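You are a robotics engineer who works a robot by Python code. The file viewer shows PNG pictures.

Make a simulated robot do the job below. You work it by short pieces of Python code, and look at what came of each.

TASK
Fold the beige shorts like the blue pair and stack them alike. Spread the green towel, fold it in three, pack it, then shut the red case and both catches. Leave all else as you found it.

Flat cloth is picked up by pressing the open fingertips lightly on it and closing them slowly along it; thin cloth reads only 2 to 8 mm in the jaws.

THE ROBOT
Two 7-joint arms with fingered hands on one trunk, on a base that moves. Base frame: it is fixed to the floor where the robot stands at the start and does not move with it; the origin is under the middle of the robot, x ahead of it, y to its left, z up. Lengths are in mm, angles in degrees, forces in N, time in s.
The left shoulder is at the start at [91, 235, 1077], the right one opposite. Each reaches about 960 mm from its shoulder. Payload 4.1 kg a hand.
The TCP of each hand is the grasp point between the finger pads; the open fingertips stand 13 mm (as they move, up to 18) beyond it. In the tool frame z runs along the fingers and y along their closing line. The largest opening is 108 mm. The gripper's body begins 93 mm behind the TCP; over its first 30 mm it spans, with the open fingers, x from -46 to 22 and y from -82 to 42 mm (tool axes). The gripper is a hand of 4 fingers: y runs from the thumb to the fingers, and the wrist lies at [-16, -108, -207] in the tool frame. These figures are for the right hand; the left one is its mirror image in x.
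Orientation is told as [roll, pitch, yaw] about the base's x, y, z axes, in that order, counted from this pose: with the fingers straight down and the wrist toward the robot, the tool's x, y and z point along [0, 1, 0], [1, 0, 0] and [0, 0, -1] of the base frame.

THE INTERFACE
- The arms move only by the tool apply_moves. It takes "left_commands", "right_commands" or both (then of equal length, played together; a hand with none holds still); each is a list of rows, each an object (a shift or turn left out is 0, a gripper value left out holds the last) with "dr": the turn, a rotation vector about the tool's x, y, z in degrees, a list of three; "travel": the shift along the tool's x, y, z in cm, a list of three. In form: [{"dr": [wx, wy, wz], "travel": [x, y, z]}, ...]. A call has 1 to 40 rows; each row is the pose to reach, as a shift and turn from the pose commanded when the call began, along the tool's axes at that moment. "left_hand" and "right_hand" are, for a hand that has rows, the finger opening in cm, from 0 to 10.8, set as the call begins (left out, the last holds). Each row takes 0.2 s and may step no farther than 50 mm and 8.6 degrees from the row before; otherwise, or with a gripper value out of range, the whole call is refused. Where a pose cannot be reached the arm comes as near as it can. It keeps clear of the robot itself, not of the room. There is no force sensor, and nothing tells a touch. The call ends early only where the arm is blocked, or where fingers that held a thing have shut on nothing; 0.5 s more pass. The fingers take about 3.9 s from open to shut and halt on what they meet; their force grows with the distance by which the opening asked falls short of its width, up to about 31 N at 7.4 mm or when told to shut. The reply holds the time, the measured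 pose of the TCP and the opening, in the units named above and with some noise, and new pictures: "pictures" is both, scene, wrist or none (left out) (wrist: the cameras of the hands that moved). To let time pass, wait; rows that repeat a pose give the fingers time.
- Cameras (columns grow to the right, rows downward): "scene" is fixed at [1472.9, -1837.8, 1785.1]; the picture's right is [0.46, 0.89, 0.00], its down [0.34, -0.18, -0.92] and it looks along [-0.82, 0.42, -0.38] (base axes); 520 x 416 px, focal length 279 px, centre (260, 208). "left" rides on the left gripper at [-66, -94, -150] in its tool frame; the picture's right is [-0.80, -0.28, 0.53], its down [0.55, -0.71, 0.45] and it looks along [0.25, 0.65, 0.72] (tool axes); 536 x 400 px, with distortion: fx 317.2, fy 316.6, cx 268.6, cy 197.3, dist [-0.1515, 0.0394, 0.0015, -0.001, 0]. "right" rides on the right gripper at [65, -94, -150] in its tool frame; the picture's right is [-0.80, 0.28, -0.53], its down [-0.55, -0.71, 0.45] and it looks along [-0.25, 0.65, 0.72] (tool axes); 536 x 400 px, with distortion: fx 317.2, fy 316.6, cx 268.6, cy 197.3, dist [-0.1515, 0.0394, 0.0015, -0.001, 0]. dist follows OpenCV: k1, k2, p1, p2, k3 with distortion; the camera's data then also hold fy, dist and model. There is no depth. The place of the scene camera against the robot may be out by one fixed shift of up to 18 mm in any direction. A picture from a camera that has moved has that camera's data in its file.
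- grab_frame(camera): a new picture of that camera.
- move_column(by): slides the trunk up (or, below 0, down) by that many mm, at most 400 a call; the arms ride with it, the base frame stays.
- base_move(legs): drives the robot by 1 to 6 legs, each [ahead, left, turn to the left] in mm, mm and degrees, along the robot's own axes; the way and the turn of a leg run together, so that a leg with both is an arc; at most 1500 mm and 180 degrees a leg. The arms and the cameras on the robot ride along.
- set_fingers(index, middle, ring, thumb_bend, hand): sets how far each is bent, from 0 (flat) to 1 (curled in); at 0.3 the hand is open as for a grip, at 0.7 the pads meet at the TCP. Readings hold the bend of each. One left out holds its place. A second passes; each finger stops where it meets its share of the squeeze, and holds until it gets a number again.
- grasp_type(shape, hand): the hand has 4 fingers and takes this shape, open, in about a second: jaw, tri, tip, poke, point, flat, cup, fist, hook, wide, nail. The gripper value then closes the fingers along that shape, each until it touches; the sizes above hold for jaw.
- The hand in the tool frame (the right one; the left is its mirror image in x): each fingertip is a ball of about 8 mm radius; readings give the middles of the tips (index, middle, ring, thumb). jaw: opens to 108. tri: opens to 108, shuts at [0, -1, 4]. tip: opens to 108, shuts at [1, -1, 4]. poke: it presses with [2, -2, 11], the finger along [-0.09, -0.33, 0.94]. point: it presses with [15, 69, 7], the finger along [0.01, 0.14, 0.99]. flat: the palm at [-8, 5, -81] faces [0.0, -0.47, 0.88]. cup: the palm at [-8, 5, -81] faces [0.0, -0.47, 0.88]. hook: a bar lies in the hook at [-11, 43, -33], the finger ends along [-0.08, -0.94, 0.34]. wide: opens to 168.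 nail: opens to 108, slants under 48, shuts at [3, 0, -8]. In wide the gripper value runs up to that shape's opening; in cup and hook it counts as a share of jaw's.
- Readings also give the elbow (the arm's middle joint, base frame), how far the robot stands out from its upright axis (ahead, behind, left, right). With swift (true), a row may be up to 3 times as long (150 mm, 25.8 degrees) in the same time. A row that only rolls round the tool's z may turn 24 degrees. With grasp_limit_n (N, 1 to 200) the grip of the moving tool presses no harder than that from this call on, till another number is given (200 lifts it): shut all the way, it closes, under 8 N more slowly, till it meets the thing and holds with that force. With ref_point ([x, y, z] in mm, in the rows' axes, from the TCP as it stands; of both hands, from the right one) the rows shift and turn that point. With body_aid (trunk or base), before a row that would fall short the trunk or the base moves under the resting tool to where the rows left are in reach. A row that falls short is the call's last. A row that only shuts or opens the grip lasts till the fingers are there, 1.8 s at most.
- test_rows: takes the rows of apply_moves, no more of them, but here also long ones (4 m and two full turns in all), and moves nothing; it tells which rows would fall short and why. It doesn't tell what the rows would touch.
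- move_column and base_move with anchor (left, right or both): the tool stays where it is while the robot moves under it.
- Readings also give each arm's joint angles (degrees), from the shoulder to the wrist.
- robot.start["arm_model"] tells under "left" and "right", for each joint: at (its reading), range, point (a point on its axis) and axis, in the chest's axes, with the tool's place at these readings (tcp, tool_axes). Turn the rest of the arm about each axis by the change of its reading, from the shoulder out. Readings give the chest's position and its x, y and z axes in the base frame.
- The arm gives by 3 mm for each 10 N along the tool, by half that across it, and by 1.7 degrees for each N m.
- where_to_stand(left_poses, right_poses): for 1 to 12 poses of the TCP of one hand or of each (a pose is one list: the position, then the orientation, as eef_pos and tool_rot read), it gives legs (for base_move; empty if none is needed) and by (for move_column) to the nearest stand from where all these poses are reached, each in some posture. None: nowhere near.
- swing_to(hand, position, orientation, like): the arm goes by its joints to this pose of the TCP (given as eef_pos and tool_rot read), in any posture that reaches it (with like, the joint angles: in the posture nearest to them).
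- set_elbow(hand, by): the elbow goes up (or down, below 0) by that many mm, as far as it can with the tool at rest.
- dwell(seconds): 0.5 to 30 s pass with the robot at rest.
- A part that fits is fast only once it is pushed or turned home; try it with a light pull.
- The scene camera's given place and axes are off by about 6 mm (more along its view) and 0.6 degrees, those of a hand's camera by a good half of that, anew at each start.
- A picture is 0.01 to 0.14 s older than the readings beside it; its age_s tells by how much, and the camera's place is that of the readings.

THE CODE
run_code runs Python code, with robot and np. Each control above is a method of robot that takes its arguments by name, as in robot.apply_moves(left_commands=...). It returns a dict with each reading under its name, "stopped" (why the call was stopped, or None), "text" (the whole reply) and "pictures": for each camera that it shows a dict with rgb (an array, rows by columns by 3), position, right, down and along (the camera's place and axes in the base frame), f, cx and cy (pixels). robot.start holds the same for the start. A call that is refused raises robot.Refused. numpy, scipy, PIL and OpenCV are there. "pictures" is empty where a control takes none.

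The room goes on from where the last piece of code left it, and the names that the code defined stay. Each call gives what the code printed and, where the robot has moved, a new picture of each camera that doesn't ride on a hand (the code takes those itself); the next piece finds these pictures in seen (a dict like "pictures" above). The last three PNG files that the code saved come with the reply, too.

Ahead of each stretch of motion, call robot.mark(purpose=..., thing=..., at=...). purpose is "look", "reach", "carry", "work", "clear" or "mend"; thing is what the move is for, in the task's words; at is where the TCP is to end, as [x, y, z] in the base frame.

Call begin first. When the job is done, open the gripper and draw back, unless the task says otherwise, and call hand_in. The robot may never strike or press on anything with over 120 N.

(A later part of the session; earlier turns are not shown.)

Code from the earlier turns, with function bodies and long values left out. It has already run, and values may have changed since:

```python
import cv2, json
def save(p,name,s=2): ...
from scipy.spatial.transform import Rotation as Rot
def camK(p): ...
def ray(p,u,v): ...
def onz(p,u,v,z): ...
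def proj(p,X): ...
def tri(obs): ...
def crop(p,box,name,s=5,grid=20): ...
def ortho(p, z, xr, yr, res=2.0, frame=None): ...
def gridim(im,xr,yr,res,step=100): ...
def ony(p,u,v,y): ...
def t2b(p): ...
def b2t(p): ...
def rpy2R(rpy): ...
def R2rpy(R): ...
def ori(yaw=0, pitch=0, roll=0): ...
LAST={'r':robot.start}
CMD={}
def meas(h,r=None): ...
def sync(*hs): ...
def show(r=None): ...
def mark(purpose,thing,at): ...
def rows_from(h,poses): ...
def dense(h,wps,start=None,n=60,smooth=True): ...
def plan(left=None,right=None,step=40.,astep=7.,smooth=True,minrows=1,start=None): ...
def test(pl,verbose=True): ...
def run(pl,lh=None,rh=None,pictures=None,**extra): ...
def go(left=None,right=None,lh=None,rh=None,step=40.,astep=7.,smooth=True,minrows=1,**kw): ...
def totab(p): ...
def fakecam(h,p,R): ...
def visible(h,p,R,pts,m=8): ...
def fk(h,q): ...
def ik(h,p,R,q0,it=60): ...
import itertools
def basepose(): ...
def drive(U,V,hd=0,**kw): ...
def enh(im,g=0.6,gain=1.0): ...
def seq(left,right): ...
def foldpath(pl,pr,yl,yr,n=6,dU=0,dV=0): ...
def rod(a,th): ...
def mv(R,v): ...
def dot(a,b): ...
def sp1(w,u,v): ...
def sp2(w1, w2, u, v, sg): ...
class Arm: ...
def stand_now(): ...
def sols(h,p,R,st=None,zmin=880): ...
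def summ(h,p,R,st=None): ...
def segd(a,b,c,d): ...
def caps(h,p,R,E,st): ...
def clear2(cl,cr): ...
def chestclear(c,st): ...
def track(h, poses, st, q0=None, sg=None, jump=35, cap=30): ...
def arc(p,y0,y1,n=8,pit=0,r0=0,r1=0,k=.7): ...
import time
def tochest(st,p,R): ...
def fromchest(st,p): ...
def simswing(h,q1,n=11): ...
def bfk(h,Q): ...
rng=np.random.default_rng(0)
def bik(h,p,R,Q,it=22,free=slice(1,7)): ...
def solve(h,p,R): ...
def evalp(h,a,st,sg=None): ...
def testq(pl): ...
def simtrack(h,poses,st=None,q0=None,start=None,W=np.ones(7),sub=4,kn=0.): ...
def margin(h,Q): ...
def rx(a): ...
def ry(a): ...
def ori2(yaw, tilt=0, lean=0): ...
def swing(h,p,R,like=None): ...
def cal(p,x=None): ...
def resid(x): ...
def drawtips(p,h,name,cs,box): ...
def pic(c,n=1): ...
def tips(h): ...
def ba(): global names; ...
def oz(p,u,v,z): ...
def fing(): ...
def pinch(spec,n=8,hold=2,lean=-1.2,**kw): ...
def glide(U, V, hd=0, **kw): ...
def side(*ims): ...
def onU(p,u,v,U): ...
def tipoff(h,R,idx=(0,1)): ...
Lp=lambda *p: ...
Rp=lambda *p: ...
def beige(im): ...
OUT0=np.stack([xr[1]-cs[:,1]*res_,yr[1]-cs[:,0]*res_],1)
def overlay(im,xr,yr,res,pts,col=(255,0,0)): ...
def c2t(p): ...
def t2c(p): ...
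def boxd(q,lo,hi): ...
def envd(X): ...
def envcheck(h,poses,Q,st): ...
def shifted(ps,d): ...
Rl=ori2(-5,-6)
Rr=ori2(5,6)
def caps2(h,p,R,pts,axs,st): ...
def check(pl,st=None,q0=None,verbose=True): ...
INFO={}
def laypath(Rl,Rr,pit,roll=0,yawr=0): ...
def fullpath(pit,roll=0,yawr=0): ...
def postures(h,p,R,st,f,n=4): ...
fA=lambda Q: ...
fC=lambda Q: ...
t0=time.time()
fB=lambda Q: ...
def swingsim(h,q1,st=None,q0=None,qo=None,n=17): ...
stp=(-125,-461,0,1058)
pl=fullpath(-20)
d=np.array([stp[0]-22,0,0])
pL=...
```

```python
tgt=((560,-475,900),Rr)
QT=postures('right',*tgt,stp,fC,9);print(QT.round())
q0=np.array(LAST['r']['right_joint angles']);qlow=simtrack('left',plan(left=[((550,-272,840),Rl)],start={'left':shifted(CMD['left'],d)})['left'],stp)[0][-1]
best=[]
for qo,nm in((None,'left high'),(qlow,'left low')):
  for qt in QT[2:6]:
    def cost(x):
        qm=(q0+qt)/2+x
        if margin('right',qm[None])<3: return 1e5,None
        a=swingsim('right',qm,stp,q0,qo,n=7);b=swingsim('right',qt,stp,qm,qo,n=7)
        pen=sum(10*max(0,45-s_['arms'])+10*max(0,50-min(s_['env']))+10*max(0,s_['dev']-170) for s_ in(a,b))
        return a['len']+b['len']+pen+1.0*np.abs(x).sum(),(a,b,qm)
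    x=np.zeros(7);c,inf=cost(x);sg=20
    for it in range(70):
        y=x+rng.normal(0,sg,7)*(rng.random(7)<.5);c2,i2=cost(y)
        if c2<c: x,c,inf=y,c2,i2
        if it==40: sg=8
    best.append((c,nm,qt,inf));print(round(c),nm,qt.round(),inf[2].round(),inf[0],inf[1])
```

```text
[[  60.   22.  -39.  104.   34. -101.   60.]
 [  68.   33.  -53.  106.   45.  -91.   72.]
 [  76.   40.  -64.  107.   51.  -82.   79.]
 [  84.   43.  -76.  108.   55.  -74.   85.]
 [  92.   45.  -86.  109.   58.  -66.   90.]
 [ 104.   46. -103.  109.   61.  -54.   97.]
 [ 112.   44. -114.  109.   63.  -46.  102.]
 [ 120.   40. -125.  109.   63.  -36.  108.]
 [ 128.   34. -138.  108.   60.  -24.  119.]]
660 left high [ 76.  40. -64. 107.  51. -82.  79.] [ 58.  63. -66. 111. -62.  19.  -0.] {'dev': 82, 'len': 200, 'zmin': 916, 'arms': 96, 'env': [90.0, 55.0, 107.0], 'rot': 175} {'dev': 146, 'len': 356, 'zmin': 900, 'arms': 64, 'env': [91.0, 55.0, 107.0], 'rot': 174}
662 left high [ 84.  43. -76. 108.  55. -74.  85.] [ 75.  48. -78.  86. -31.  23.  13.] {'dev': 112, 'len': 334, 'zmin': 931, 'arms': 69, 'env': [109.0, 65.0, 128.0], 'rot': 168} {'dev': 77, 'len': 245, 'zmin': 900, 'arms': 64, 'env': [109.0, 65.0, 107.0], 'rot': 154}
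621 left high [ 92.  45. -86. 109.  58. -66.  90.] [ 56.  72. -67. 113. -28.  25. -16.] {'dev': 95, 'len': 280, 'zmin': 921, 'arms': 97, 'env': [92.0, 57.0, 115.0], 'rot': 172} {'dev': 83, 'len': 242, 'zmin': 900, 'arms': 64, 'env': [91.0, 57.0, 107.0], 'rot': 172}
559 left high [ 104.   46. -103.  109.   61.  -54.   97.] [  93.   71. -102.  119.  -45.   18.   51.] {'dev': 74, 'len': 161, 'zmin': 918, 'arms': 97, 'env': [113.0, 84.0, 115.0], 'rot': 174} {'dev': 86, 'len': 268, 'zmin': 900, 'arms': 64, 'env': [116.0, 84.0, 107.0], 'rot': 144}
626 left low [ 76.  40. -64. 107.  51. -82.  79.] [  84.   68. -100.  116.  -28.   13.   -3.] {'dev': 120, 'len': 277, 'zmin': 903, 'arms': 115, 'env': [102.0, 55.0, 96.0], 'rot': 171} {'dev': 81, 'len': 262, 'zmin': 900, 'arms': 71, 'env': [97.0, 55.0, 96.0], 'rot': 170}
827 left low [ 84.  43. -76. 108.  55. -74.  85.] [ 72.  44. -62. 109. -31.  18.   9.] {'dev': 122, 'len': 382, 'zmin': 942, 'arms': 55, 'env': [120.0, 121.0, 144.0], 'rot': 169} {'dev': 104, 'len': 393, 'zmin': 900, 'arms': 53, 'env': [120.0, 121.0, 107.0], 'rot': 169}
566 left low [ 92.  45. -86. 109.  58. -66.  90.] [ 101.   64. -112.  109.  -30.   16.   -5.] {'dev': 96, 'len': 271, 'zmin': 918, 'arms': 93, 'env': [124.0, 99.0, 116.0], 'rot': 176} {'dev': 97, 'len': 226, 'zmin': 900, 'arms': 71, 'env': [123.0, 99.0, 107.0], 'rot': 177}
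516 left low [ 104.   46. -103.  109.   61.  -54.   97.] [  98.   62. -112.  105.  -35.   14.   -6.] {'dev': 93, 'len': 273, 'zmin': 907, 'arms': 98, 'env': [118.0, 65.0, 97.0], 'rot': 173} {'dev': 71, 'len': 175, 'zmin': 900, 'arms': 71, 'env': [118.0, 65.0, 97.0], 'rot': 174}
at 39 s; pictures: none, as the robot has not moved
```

```python
mark('reach','beige shorts',(560,-475,900))
glide(-125,-461);show()
Lc=pic('left',2);Rc=pic('right',2)
qt=best[3][2];qm=best[3][3][2]
st=stand_now();print(swingsim('right',qm),swingsim('right',qt,q0=qm))
def qpose(h,q,st=None):
    st=st or stand_now();p,R,_,_=fk(h,q);return fromchest(st,p),Rot.from_euler('z',st[2],degrees=True).as_matrix()@R
swing('right',*qpose('right',qm),like=qm);show()
if np.abs(np.array(LAST['r']['right_joint angles'])-qm).max()<25:
    swing('right',*tgt,like=qt);show()
Rd=pic('right',2)
xr=(300,880);yr=(-590,-170)
a=gridim(overlay(ortho(Lc,785,xr,yr,.8),xr,yr,.8,OUT0),xr,yr,.8,50);b=gridim(overlay(enh(ortho(Rc,785,xr,yr,.8),.9,1.2),xr,yr,.8,OUT0),xr,yr,.8,50)
side(a,b).save('o.png');save(Rc,'r.png');save(Rd,'r2.png')
```

```text
left [ 564.  -267.   951.6] [-0.  -0.3 -9.9] open 58.1 cmd [ 564.  -267.   951.6] q [108, 67, -106, 115, 69, -49, 71] elb [ 224.    9. 1238.]
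right [ 441.1 -487.7  951.7] [ 0.1 -0.1  0.3] open 59.3 cmd [ 441.1 -487.7  951.7] q [92, 46, -65, 110, -114, 91, -99] elb [ 317. -838. 1154.]
base [-124. -462.] 0.5 chest z 1058.1 t 40.7 stopped None
{'dev': 74, 'len': 162, 'zmin': 918, 'arms': 96, 'env': [110.0, 84.0, 115.0], 'rot': 176} {'dev': 87, 'len': 271, 'zmin': 900, 'arms': 64, 'env': [113.0, 84.0, 107.0], 'rot': 144}
left [ 565.1 -267.6  950.9] [-0.  -0.2 -9.9] open 58.1 cmd [ 564.  -267.   951.6] q [108, 67, -106, 115, 70, -49, 71] elb [ 224.    9. 1238.]
right [ 415.4 -512.   918.6] [-54.4  16.  133.7] open 59.3 cmd [ 415.4 -512.   918.6] q [94, 70, -101, 120, -47, 18, 53] elb [ 223. -967. 1175.]
base [-124. -462.] 0.5 chest z 1057.5 t 43.9 stopped None
left [ 565.2 -267.1  950.8] [-0.1 -0.2 -9.9] open 58.1 cmd [ 564.  -267.   951.6] q [108, 67, -106, 115, 70, -49, 71] elb [ 224.    9. 1238.]
right [ 559.9 -474.8  899.6] [6.1 0.1 5.1] open 59.3 cmd [ 559.9 -474.8  899.6] q [106, 46, -104, 110, 61, -53, 99] elb [ 307. -816. 1214.]
base [-124. -462.] 0.5 chest z 1057.4 t 46.5 stopped None
at 46 s; pictures: scene, o.png, r.png, r2.png
```

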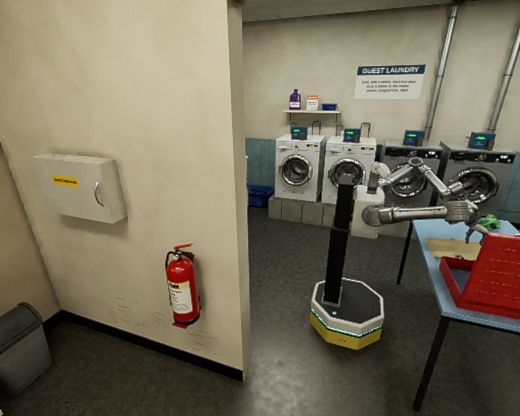

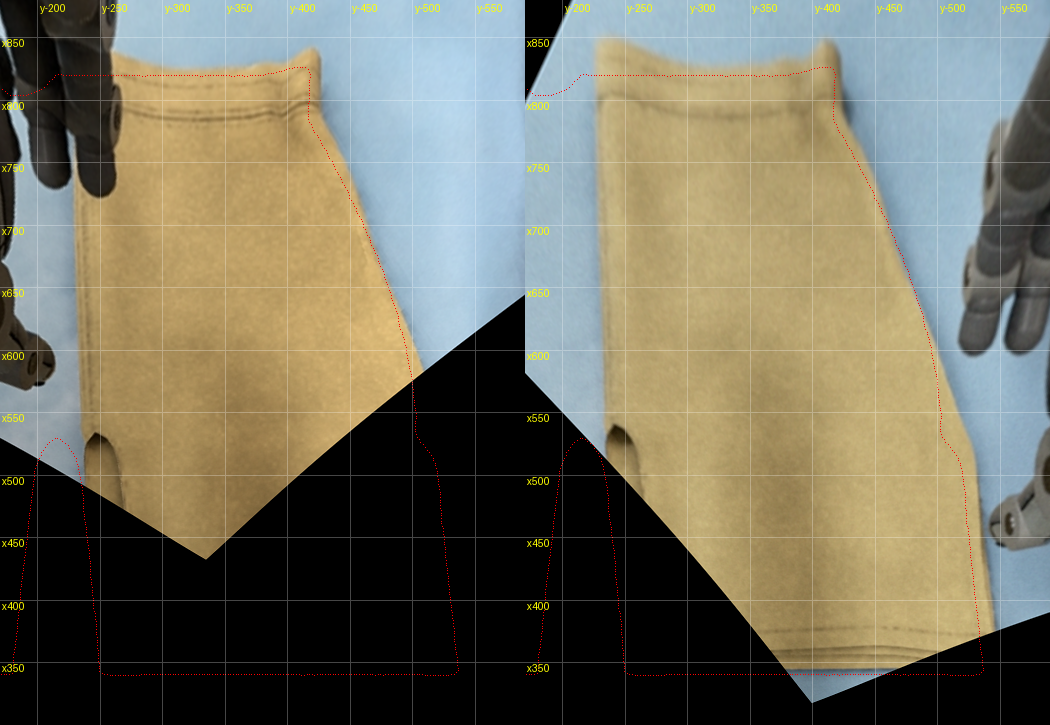

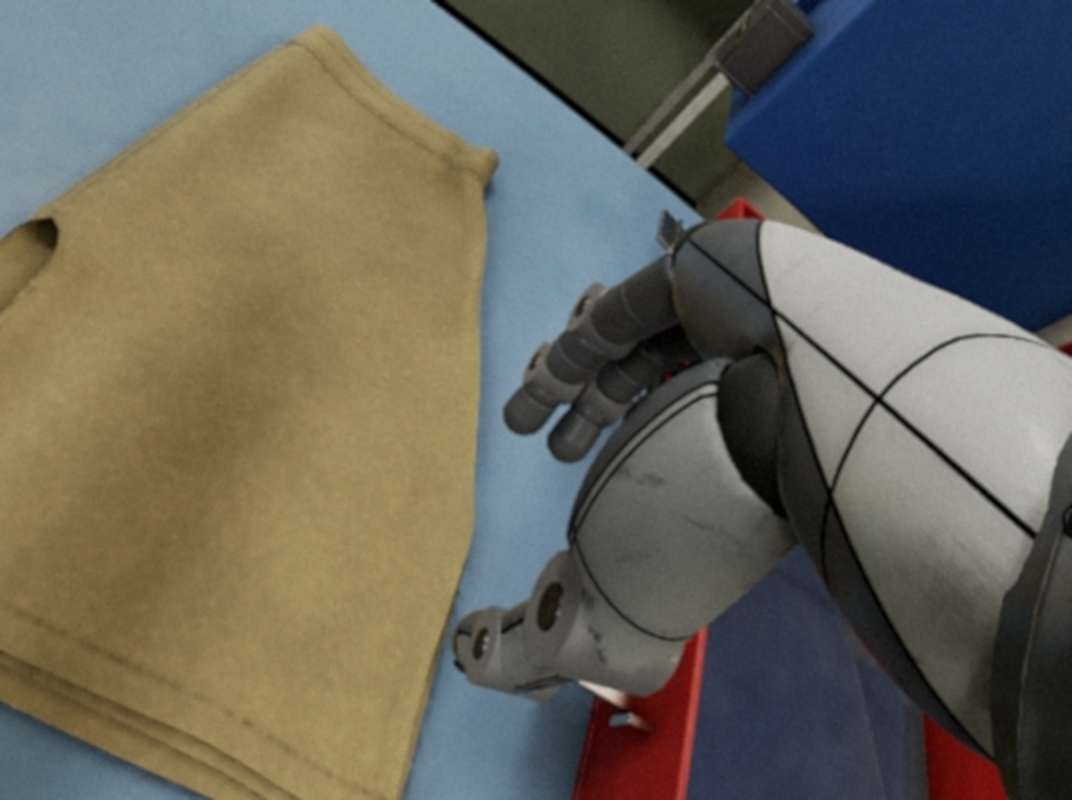

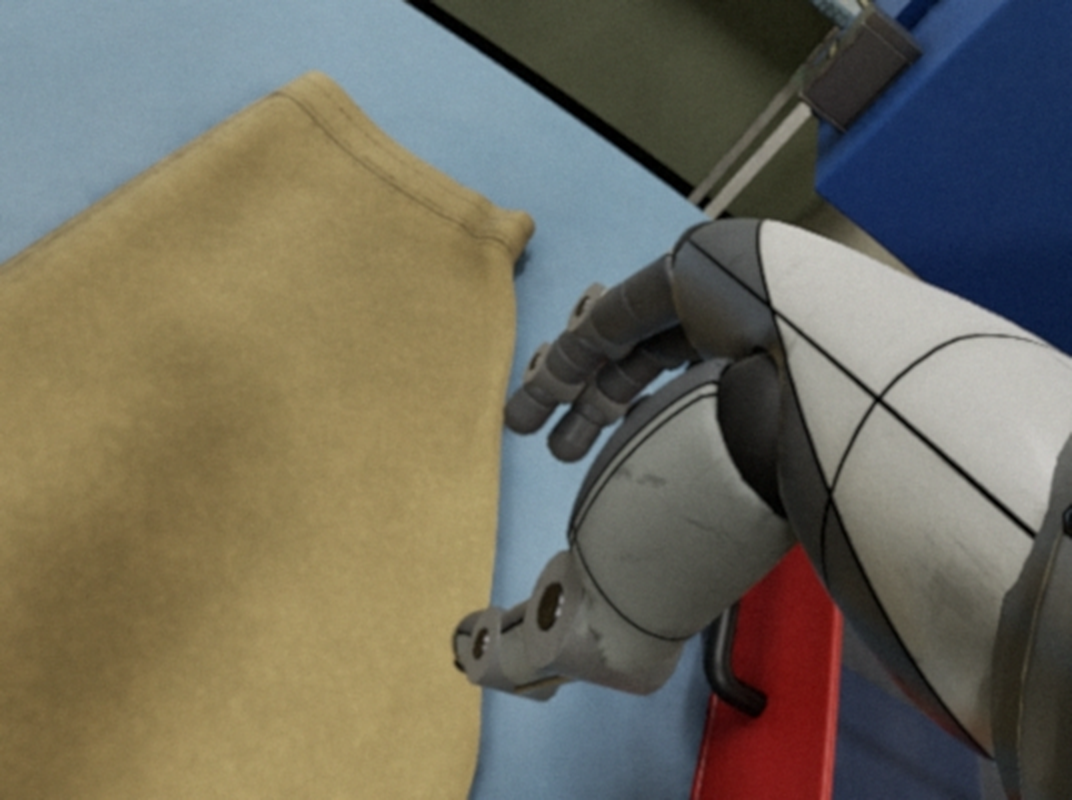

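```python
Rl=ori2(-4,-4,-1);Rr=ori2(4,4,-1)
pl=plan([((552,-276,860),Rl),((549,-278,815),Rl)],[((552,-470,850),Rr),((549,-468,815),Rr)],step=30,minrows=5)
b=plan([((549,-278,795),Rl)],[((549,-468,795),Rr)],step=7,start={h:pl[h][-1] for h in pl});pl={h:pl[h]+b[h] for h in pl}
check(pl);t=testq(pl);print(t)
if t.startswith('every'):
    mark('reach','beige shorts',(549,-468,795))
    run(pl,lh=7.0,rh=7.0);show();fing()
    Lb=pic('left',2);Rb=pic('right',2);save(Lb,'l.png');save(Rb,'r.png')
```

```text
left n8 err 0 margin 27(j4 r2) qend [89, 62, -108, 115, 41, -47, 96] elb [257, 15, 1135] chest 311 lid 652(r7 cam) wall 298(r7 cam) table 76(r7 palm)
right n8 err 0 margin 34(j4 r2) qend [96, 40, -108, 109, 46, -55, 109] elb [333, -798, 1143] chest 295 lid 192(r7 upper) wall 100(r7 fore) table 76(r7 palm)
arms 35 cam-cam r4
every row is in reach
left [ 550.  -278.1  795.8] [-4.  -1.  -4.3] open 69.0 cmd [ 549. -278.  795.] q [89, 62, -107, 116, 40, -47, 96] elb [ 256.   17. 1138.]
right [ 548.7 -467.9  797.1] [ 3.8 -1.3  4.2] open 68.9 cmd [ 549. -468.  795.] q [96, 40, -108, 109, 45, -56, 109] elb [ 331. -800. 1146.]
base [-124. -462.] 0.5 chest z 1058.4 t 48.5 stopped None
left [0.44, 0.44, 0.44, 0.45] [[-7.8, 42.2, 4.0], [8.5, 42.4, 4.0], [28.0, 43.1, 0.1], [5.5, -42.8, 2.2]] z [793.1 792.  794.5 792.5]
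right [0.44, 0.45, 0.44, 0.45] [[8.2, 41.5, 4.1], [-9.1, 42.1, 3.7], [-28.2, 42.8, 1.2], [-4.8, -43.2, 3.5]] z [794.5 793.8 795.  792.3]
at 49 s; pictures: scene, l.png, r.png
```

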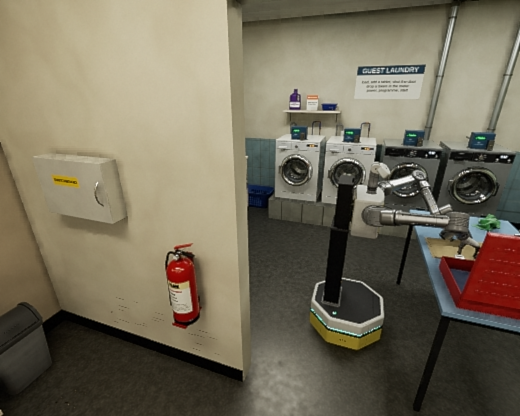

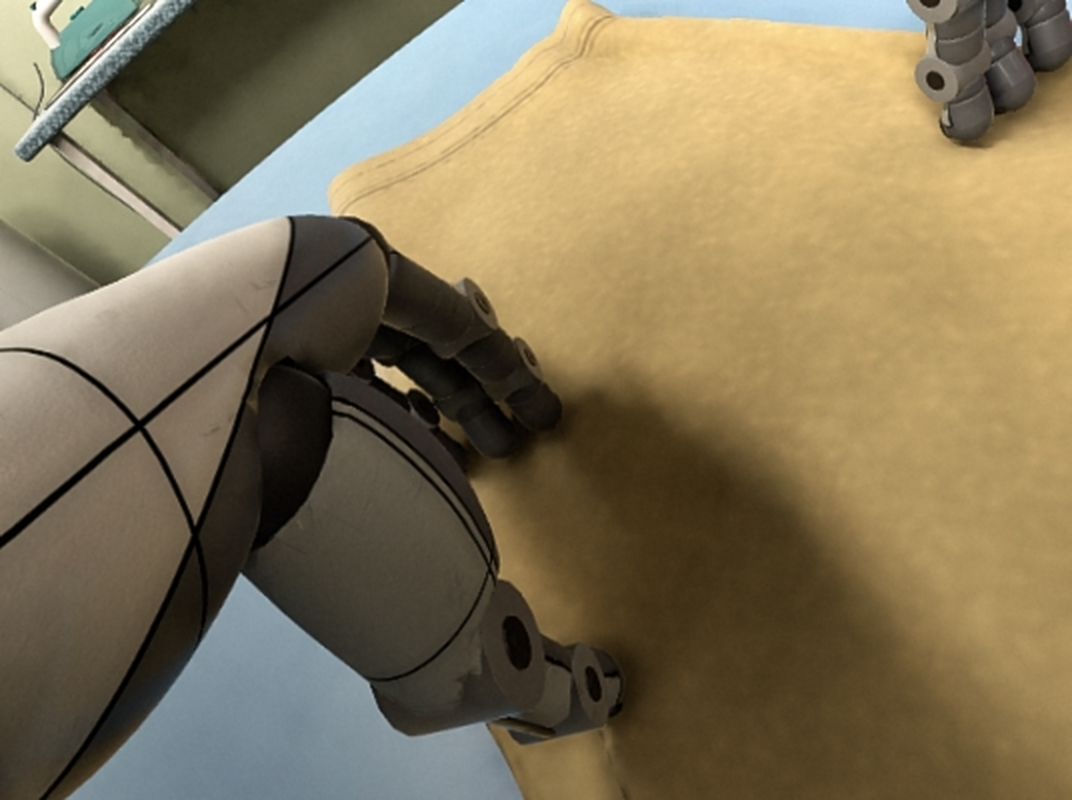

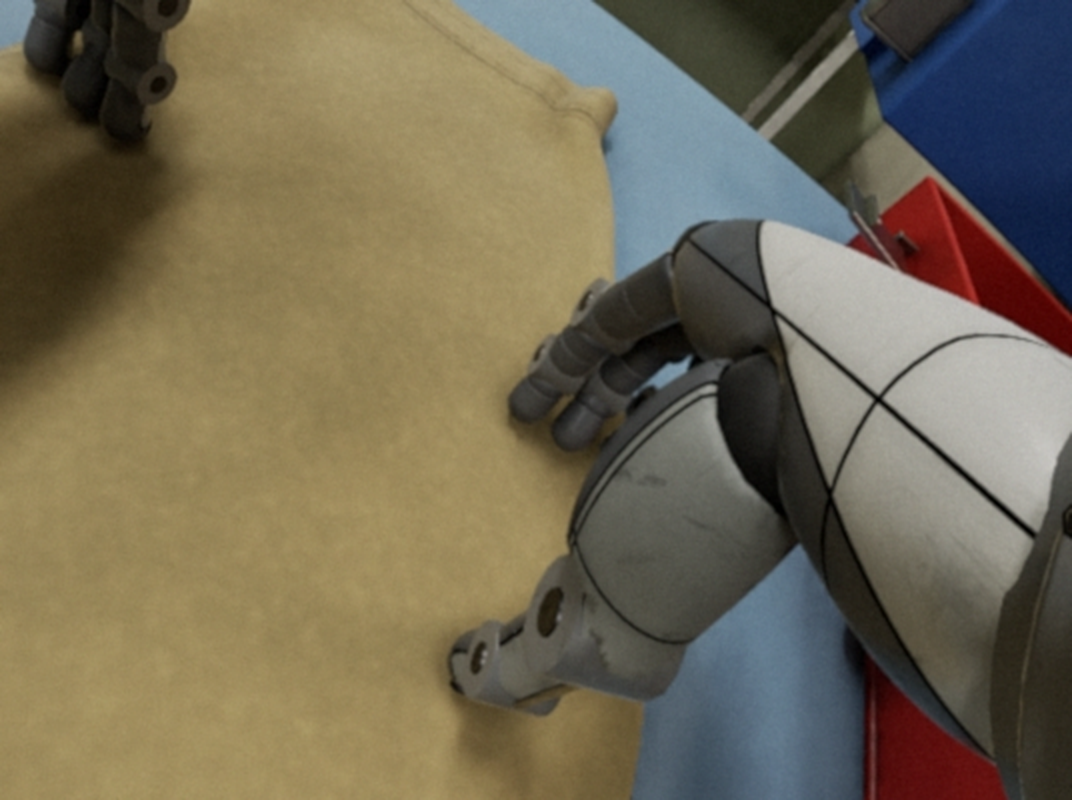

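```python
Rl=ori2(-4,-4,-0.8);Rr=ori2(4,4,0)
pl={'left':[(np.array([549,-278,791.]),Rl)]*13,'right':[(np.array([549,-468,791.5]),Rr)]*13}
mark('work','beige shorts',(549,-468,792))
run({h:pl[h][:1] for h in pl});show();fing()
run({h:pl[h][:1] for h in pl},lh=0,rh=0);show();fing()
Lb=pic('left',2);Rb=pic('right',2);save(Lb,'l.png');save(Rb,'r.png')
```

```text
left [ 550.  -278.5  795.8] [-4.1 -1.1 -4. ] open 69.5 cmd [ 549. -278.  791.] q [88, 62, -107, 115, 40, -47, 96] elb [ 257.   16. 1137.]
right [ 549.1 -467.9  796.5] [ 3.9 -0.5  4. ] open 69.7 cmd [ 549.  -468.   791.5] q [96, 40, -108, 108, 46, -55, 109] elb [ 332. -798. 1146.]
base [-124. -461.] 0.5 chest z 1058.4 t 49.4 stopped None
left [0.44, 0.44, 0.44, 0.44] [[-7.8, 42.2, 4.0], [10.2, 41.6, 4.1], [27.9, 43.3, 1.4], [5.5, -42.8, 2.2]] z [793.2 791.8 793.2 792.4]
right [0.44, 0.44, 0.44, 0.44] [[8.2, 41.5, 4.1], [-10.2, 42.3, 3.4], [-26.8, 44.4, 0.7], [-4.8, -43.2, 3.5]] z [793.3 792.8 794.4 792.3]
left [ 549.8 -279.5  795.5] [-4.1 -0.9 -4. ] open 0.0 cmd [ 549. -278.  791.] q [88, 62, -107, 115, 40, -47, 96] elb [ 258.   15. 1137.]
right [ 548.5 -467.5  796. ] [4.  0.  3.8] open 2.4 cmd [ 549.  -468.   791.5] q [96, 40, -108, 108, 47, -55, 108] elb [ 333. -797. 1147.]
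base [-124. -462.] 0.5 chest z 1058.3 t 53.3 stopped None
left [0.71, 0.71, 0.71, 0.62] [[-8.9, 0.0, 3.9], [7.9, 3.8, 2.2], [27.1, 1.3, 0.7], [1.4, -17.3, 3.7]] z [792.2 792.8 792.9 791.4]
right [0.71, 0.71, 0.71, 0.61] [[8.3, -0.1, 4.1], [-10.9, 2.7, 2.4], [-27.1, 1.9, -1.1], [0.4, -17.8, 1.6]] z [792.5 792.8 795.2 794.4]
at 53 s; pictures: scene, l.png, r.png
```

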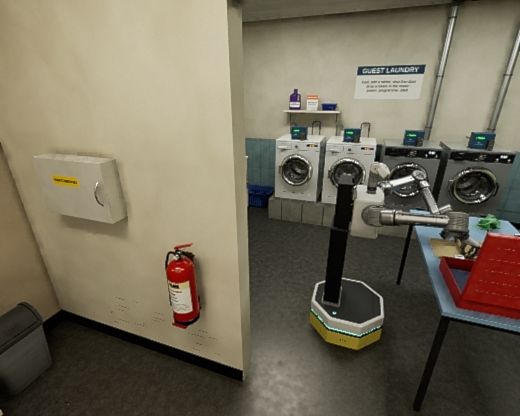

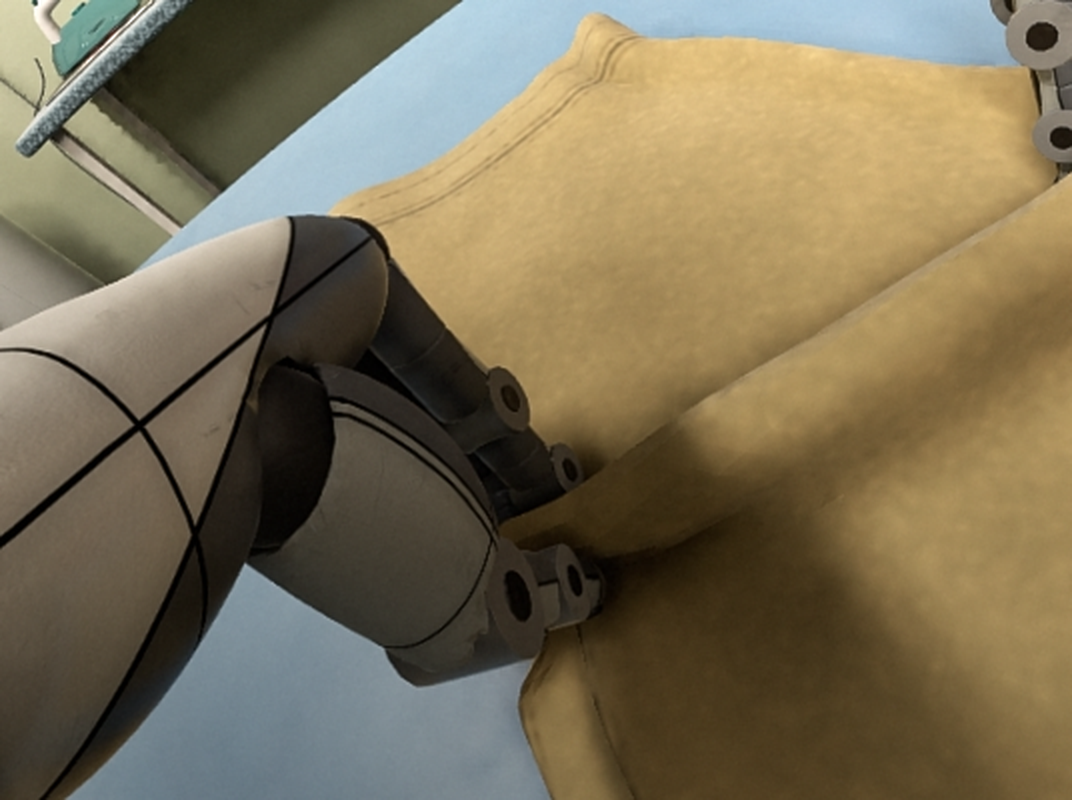

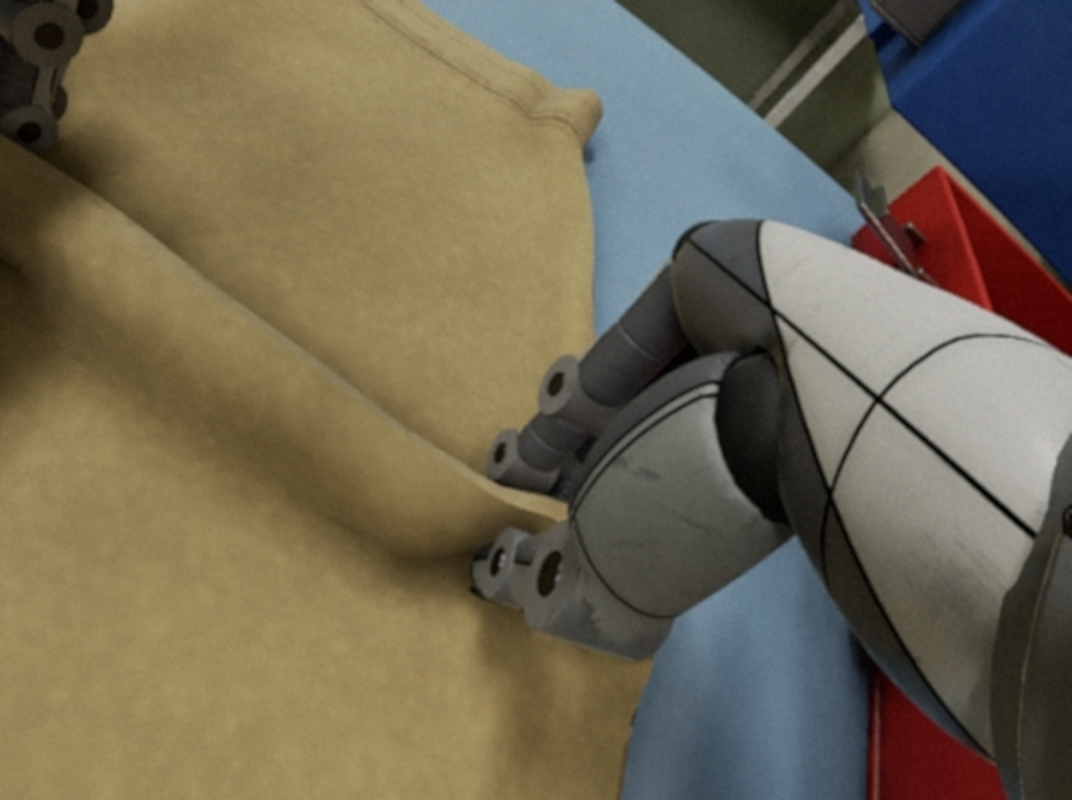

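```python
mark('carry','beige shorts',(549,-468,885))
go([((549,-278,885),Rl)],[((549,-468,885),Rr)],step=18);show()
Lb=pic('left',2);Rb=pic('right',2);save(Lb,'l.png');save(Rb,'r.png')
S=pic('scene',3);crop(S,(400,200,520,290),'a.png',s=7)
```

```text
left [ 550.1 -278.5  884.1] [-4.2 -0.7 -3.9] open 0.0 cmd [ 549. -278.  885.] q [99, 66, -106, 119, 54, -49, 89] elb [ 237.   18. 1197.]
right [ 549.3 -468.1  885.2] [3.8 0.1 3.9] open 0.0 cmd [ 549. -468.  885.] q [106, 44, -106, 111, 59, -56, 102] elb [ 313. -803. 1212.]
base [-124. -462.] 0.5 chest z 1058.1 t 55.1 stopped None
at 55 s; pictures: scene, l.png, r.png, a.png
```

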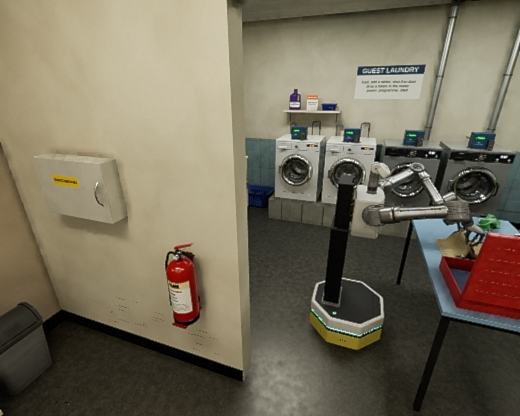

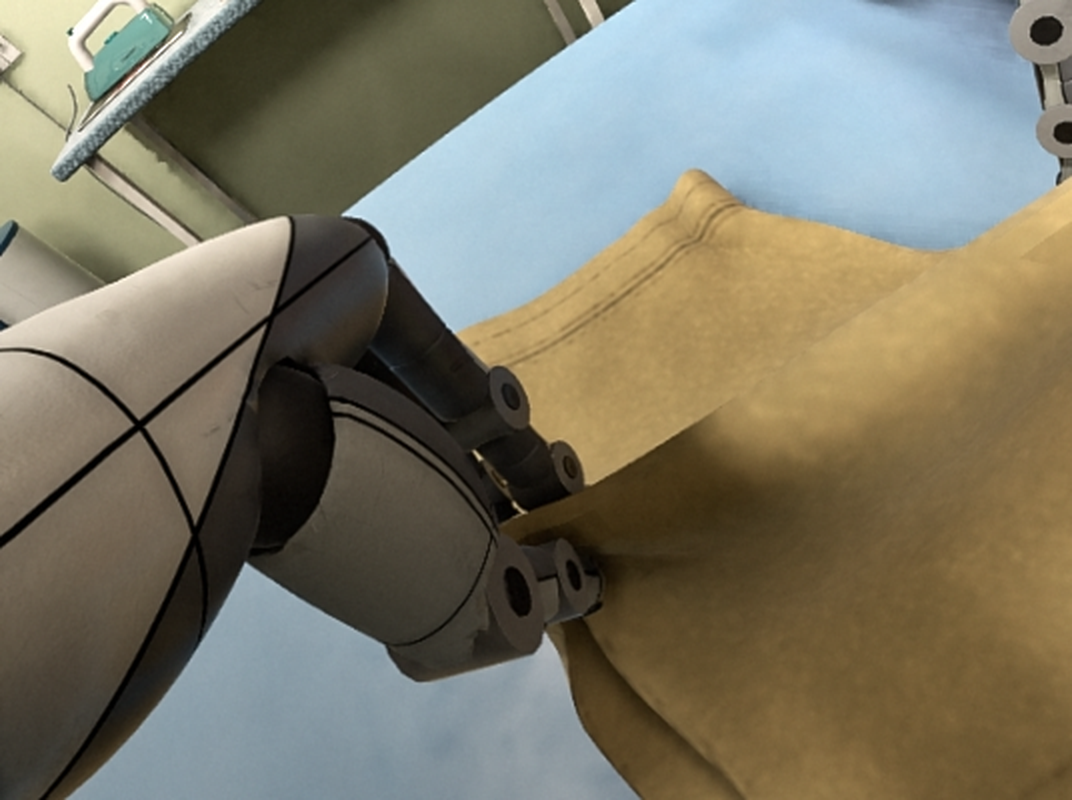

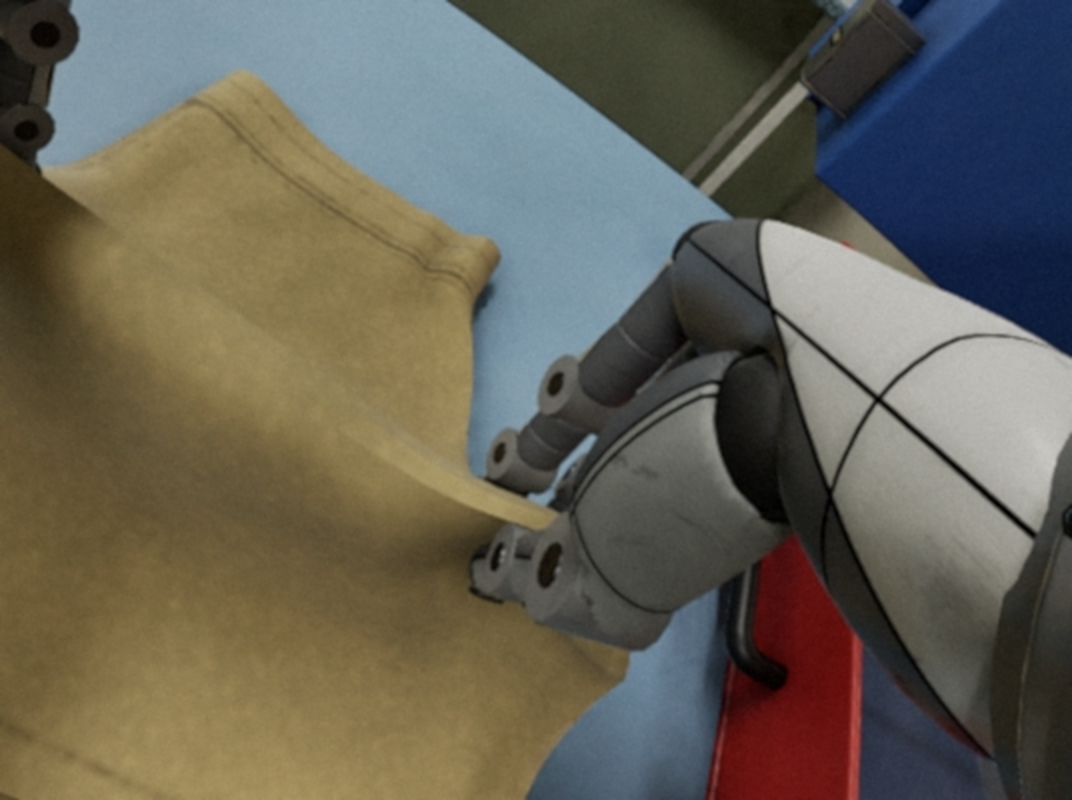

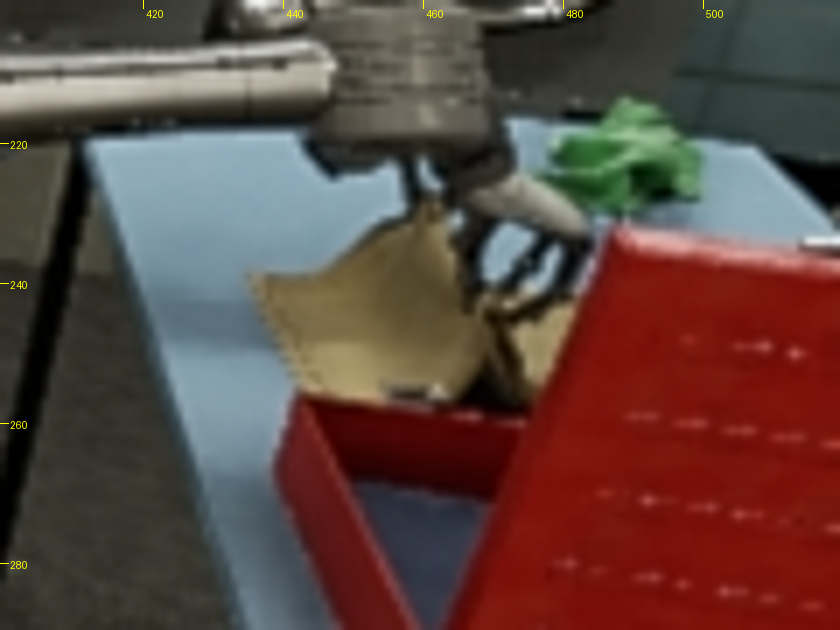

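```python
def both(ws,dv=-190,du=0):
    return [(np.array(p,float),ry(a)@Rl) for p,a in ws],[(np.array(p,float)+[du,dv,0],ry(a)@Rr) for p,a in ws]
ws=[((552,-280,1040),-5),((565,-320,1125),-10),((610,-520,1140),-15),((655,-706,1135),-18)]
pl=plan(*both(ws),step=30);qe=check(pl);t=testq(pl);print(t)
ws2=[((668,-706,1075),-18),((645,-706,1020),-18),((545,-706,925),-12),((470,-706,862),-3),((428,-706,822),5)]
pl2=plan(*both(ws2),step=25,start={h:pl[h][-1] for h in pl});check(pl2,q0=qe)
if t.startswith('every'):
    mark('carry','beige shorts',pl['right'][-1][0])
    run(pl);show()
    Lb=pic('left',2);Rb=pic('right',2);save(Lb,'l.png');save(Rb,'r.png')
    S=pic('scene',3);crop(S,(400,170,520,290),'a.png',s=7)
```

```text
left n22 err 0 margin 25(j2 r21) qend [122, 2, -95, 42, 80, -60, 72] elb [268, -411, 1232] chest 221 lid 269(r21 cam) wall 323(r21 palm) table 195(r0 palm)
right n22 err 0 margin 32(j4 r1) qend [111, 81, -100, 86, 93, -41, 30] elb [155, -985, 1245] chest 262 lid 83(r21 palm) wall 172(r0 palm) table 195(r0 palm)
arms 35 cam-cam r12
every row is in reach
left n17 err 0 margin 24(j2 r0) qend [109, 7, -101, 95, 68, -64, 118] elb [318, -352, 1168] chest 210 lid 237(r16 cam) wall 30(r16 palm) table 104(r16 palm)
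right n17 err 0 margin 19(j4 r16) qend [90, 100, -114, 125, 63, -34, 56] elb [51, -1054, 1177] chest 345 lid 47(r16 palm) wall 33(r16 palm) table 104(r16 palm)
arms 35 cam-cam r10
left [ 656.9 -706.5 1134.9] [ -2.7 -18.5  -4. ] open 0.0 cmd [ 655. -706. 1135.] q [118, 3, -82, 45, 66, -66, 72] elb [ 286. -399. 1217.]
right [ 654.4 -896.  1135.9] [  2.4 -18.    4.3] open 0.0 cmd [ 655. -896. 1135.] q [111, 82, -99, 88, 91, -42, 31] elb [ 150. -990. 1247.]
base [-124. -461.] 0.5 chest z 1058.4 t 60.8 stopped None
at 63 s; pictures: scene, l.png, r.png, a.png
```

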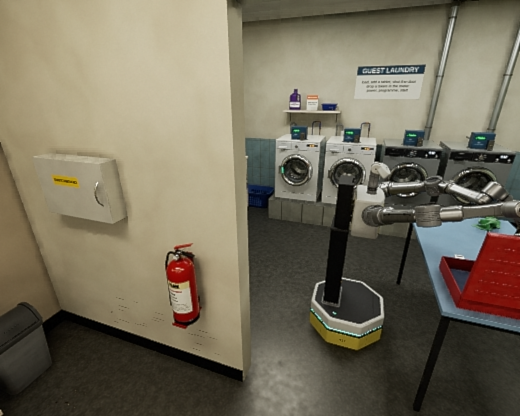

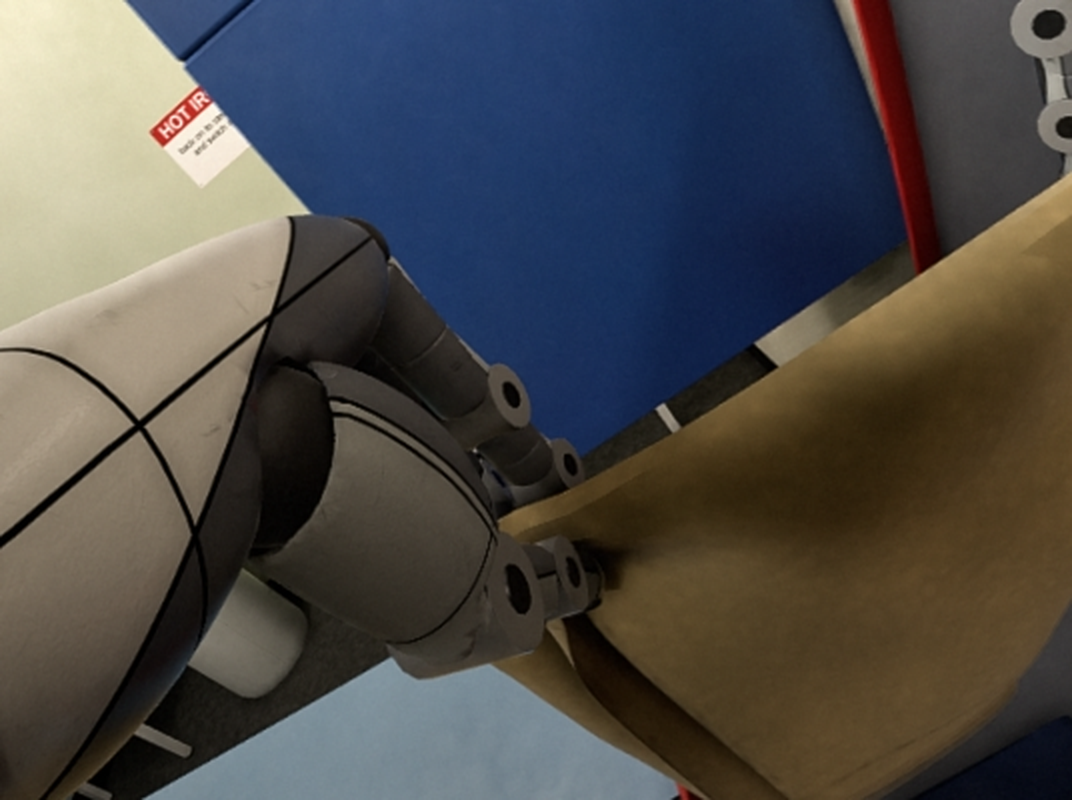

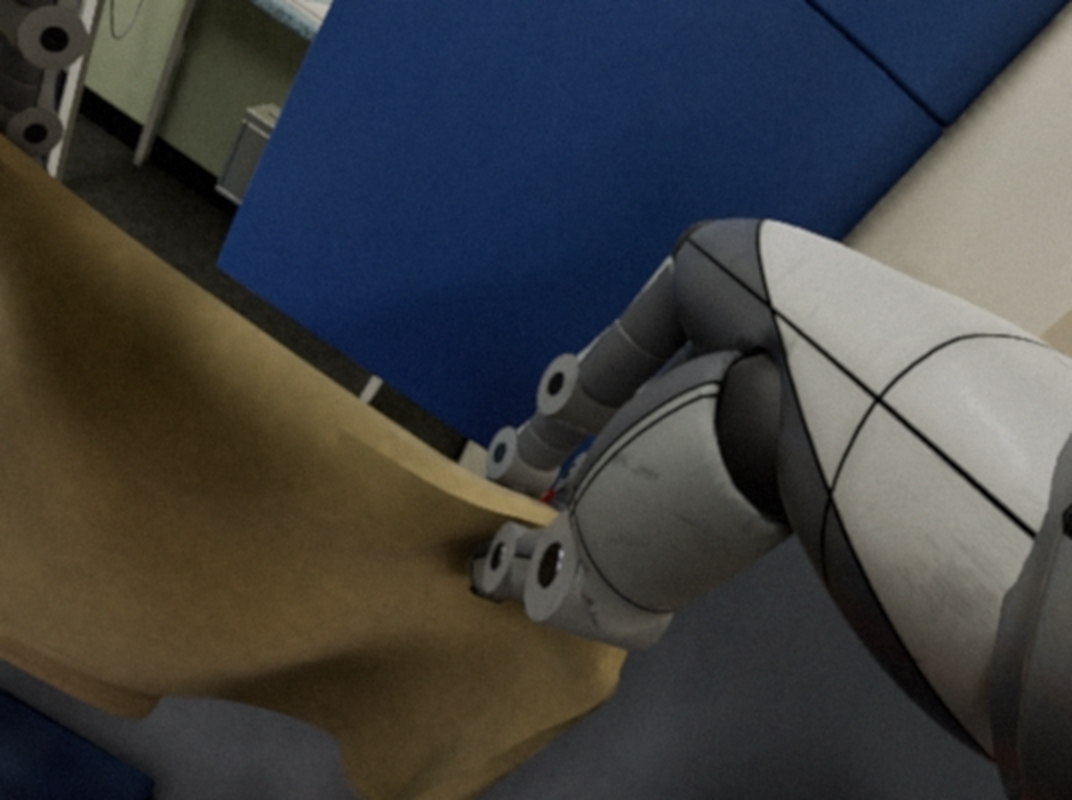

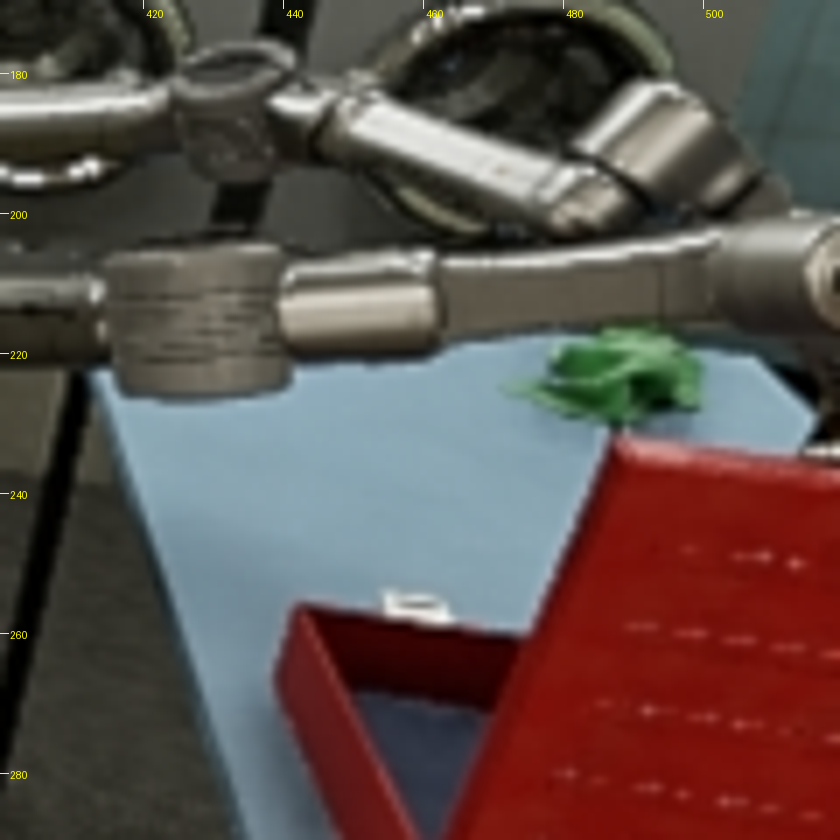

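```python
def orthoU(p,U,vr,zr,res=.8):
    vs=np.arange(vr[1],vr[0],-res);zs=np.arange(zr[1],zr[0],-res);ZZ,VV=np.meshgrid(zs,vs,indexing='ij')
    uv=proj(p,np.stack([np.full(ZZ.size,U),VV.ravel(),ZZ.ravel()],1)).astype(np.float32)
    return cv2.remap(np.asarray(p['rgb']).astype(np.uint8),uv[:,0].reshape(ZZ.shape),uv[:,1].reshape(ZZ.shape),cv2.INTER_CUBIC)
vr=(-1020,-600);zr=(850,1180)
side(gridim(enh(orthoU(Lb,655,vr,zr),.7,1.4),zr,vr,.8,50),gridim(enh(orthoU(Rb,655,vr,zr),.7,1.8),zr,vr,.8,50)).save('o.png')
print(Lb['position'],Rb['position'])
print('blue corner now',oz(Rb,155,780,797),oz(Lb,1067,714,797))
```

```text
[ 521.69212791 -754.42365362 1246.24392849] [ 512.32695726 -850.5679127  1250.06232636]
blue corner now [ 656.2 -850.5  797. ] [ 656.5 -852.1  797. ]
at 63 s; pictures: o.png
```

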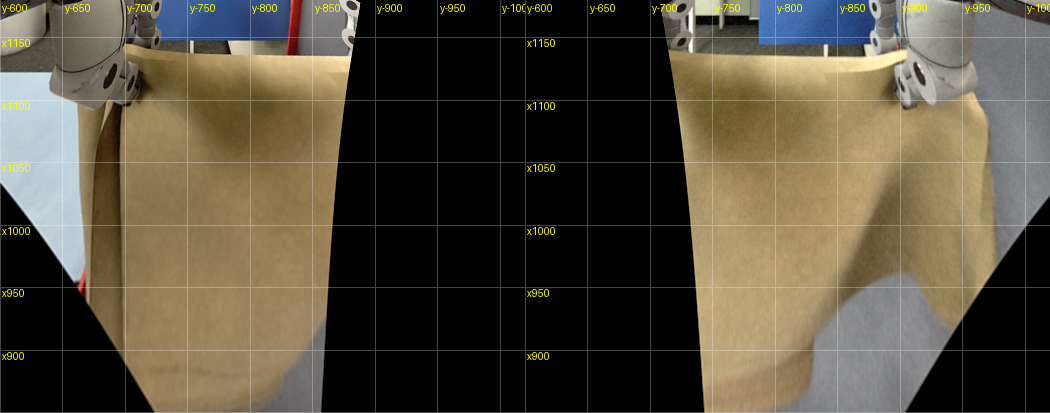

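```python
ws2=[((685,-707,1090),-18),((680,-707,1050),-18),((620,-707,995),-16),((545,-707,925),-10),((474,-707,862),1),((430,-707,823),11)]
pl2=plan(*both(ws2),step=20);check(pl2);t=testq(pl2);print(t)
if t.startswith('every'):
    mark('carry','beige shorts',pl2['right'][-1][0])
    run(pl2);show()
    Lb=pic('left',2);Rb=pic('right',2);save(Lb,'l.png');save(Rb,'r.png')
    xr2=(340,740);yr2=(-1020,-610)
    side(gridim(enh(ortho(Lb,803,xr2,yr2,.75),.7,1.3),xr2,yr2,.75,50),gridim(enh(ortho(Rb,803,xr2,yr2,.75),.7,1.5),xr2,yr2,.75,50)).save('o.png')
```

```text
left n22 err 0 margin 14(j2 r1) qend [88, 5, -78, 90, 58, -85, 101] elb [334, -327, 1042] chest 206 lid 236(r21 cam) wall 32(r21 palm) table 105(r21 palm)
right n22 err 0 margin 23(j4 r21) qend [93, 97, -113, 121, 76, -39, 48] elb [71, -1048, 1182] chest 354 lid 46(r21 palm) wall 41(r21 palm) table 105(r21 palm)
arms 35 cam-cam r6
left hand would fall short: row 1, 2, 3 (row 1: the arm would meet the robot's body; short by 10.0 mm and 0.0 degrees; another posture of the arm reaches the last pose; with body_aid the robot looks for a place from which the rows are in reach)
at 63 s; pictures: scene
```

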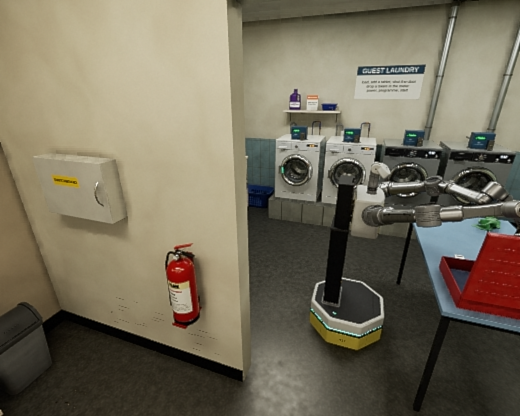

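```python
for p0,U0 in((-26,680),(-30,680),(-24,668)):
    ws2=[((U0-8,-707,1095),(p0-18)/2),((U0,-707,1052),p0),((620,-707,995),p0+4),((545,-707,925),-12),((474,-707,862),1),((430,-707,823),11)]
    pl2=plan(*both(ws2),step=20);check(pl2);t=testq(pl2);print(t)
    if t.startswith('every'): break
if t.startswith('every'):
    mark('carry','beige shorts',pl2['right'][-1][0])
    run(pl2);show()
    Lb=pic('left',2);Rb=pic('right',2);save(Lb,'l.png');save(Rb,'r.png')
    xr2=(340,740);yr2=(-1020,-610)
    side(gridim(enh(ortho(Lb,803,xr2,yr2,.75),.7,1.3),xr2,yr2,.75,50),gridim(enh(ortho(Rb,803,xr2,yr2,.75),.7,1.5),xr2,yr2,.75,50)).save('o.png')
```

```text
left n22 err 0 margin 24(j2 r0) qend [96, 7, -85, 90, 65, -77, 105] elb [335, -329, 1088] chest 222 lid 236(r21 cam) wall 32(r21 palm) table 105(r21 palm)
right n22 err 0 margin 23(j4 r21) qend [92, 97, -112, 121, 76, -39, 48] elb [70, -1048, 1181] chest 355 lid 46(r21 palm) wall 41(r21 palm) table 105(r21 palm)
arms 35 cam-cam r2
every row is in reach
left [ 431.5 -708.2  824.9] [-4.7 10.3 -3.9] open 0.0 cmd [ 430. -707.  823.] q [96, 8, -85, 92, 65, -78, 106] elb [ 338. -329. 1093.]
right [ 430.  -897.8  825.9] [ 4.7 10.8  4.1] open 0.0 cmd [ 430. -897.  823.] q [91, 97, -109, 122, 76, -40, 48] elb [   65. -1052.  1180.]
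base [-124. -462.] 0.5 chest z 1058.0 t 68.3 stopped None
at 68 s; pictures: scene, l.png, r.png, o.png
```

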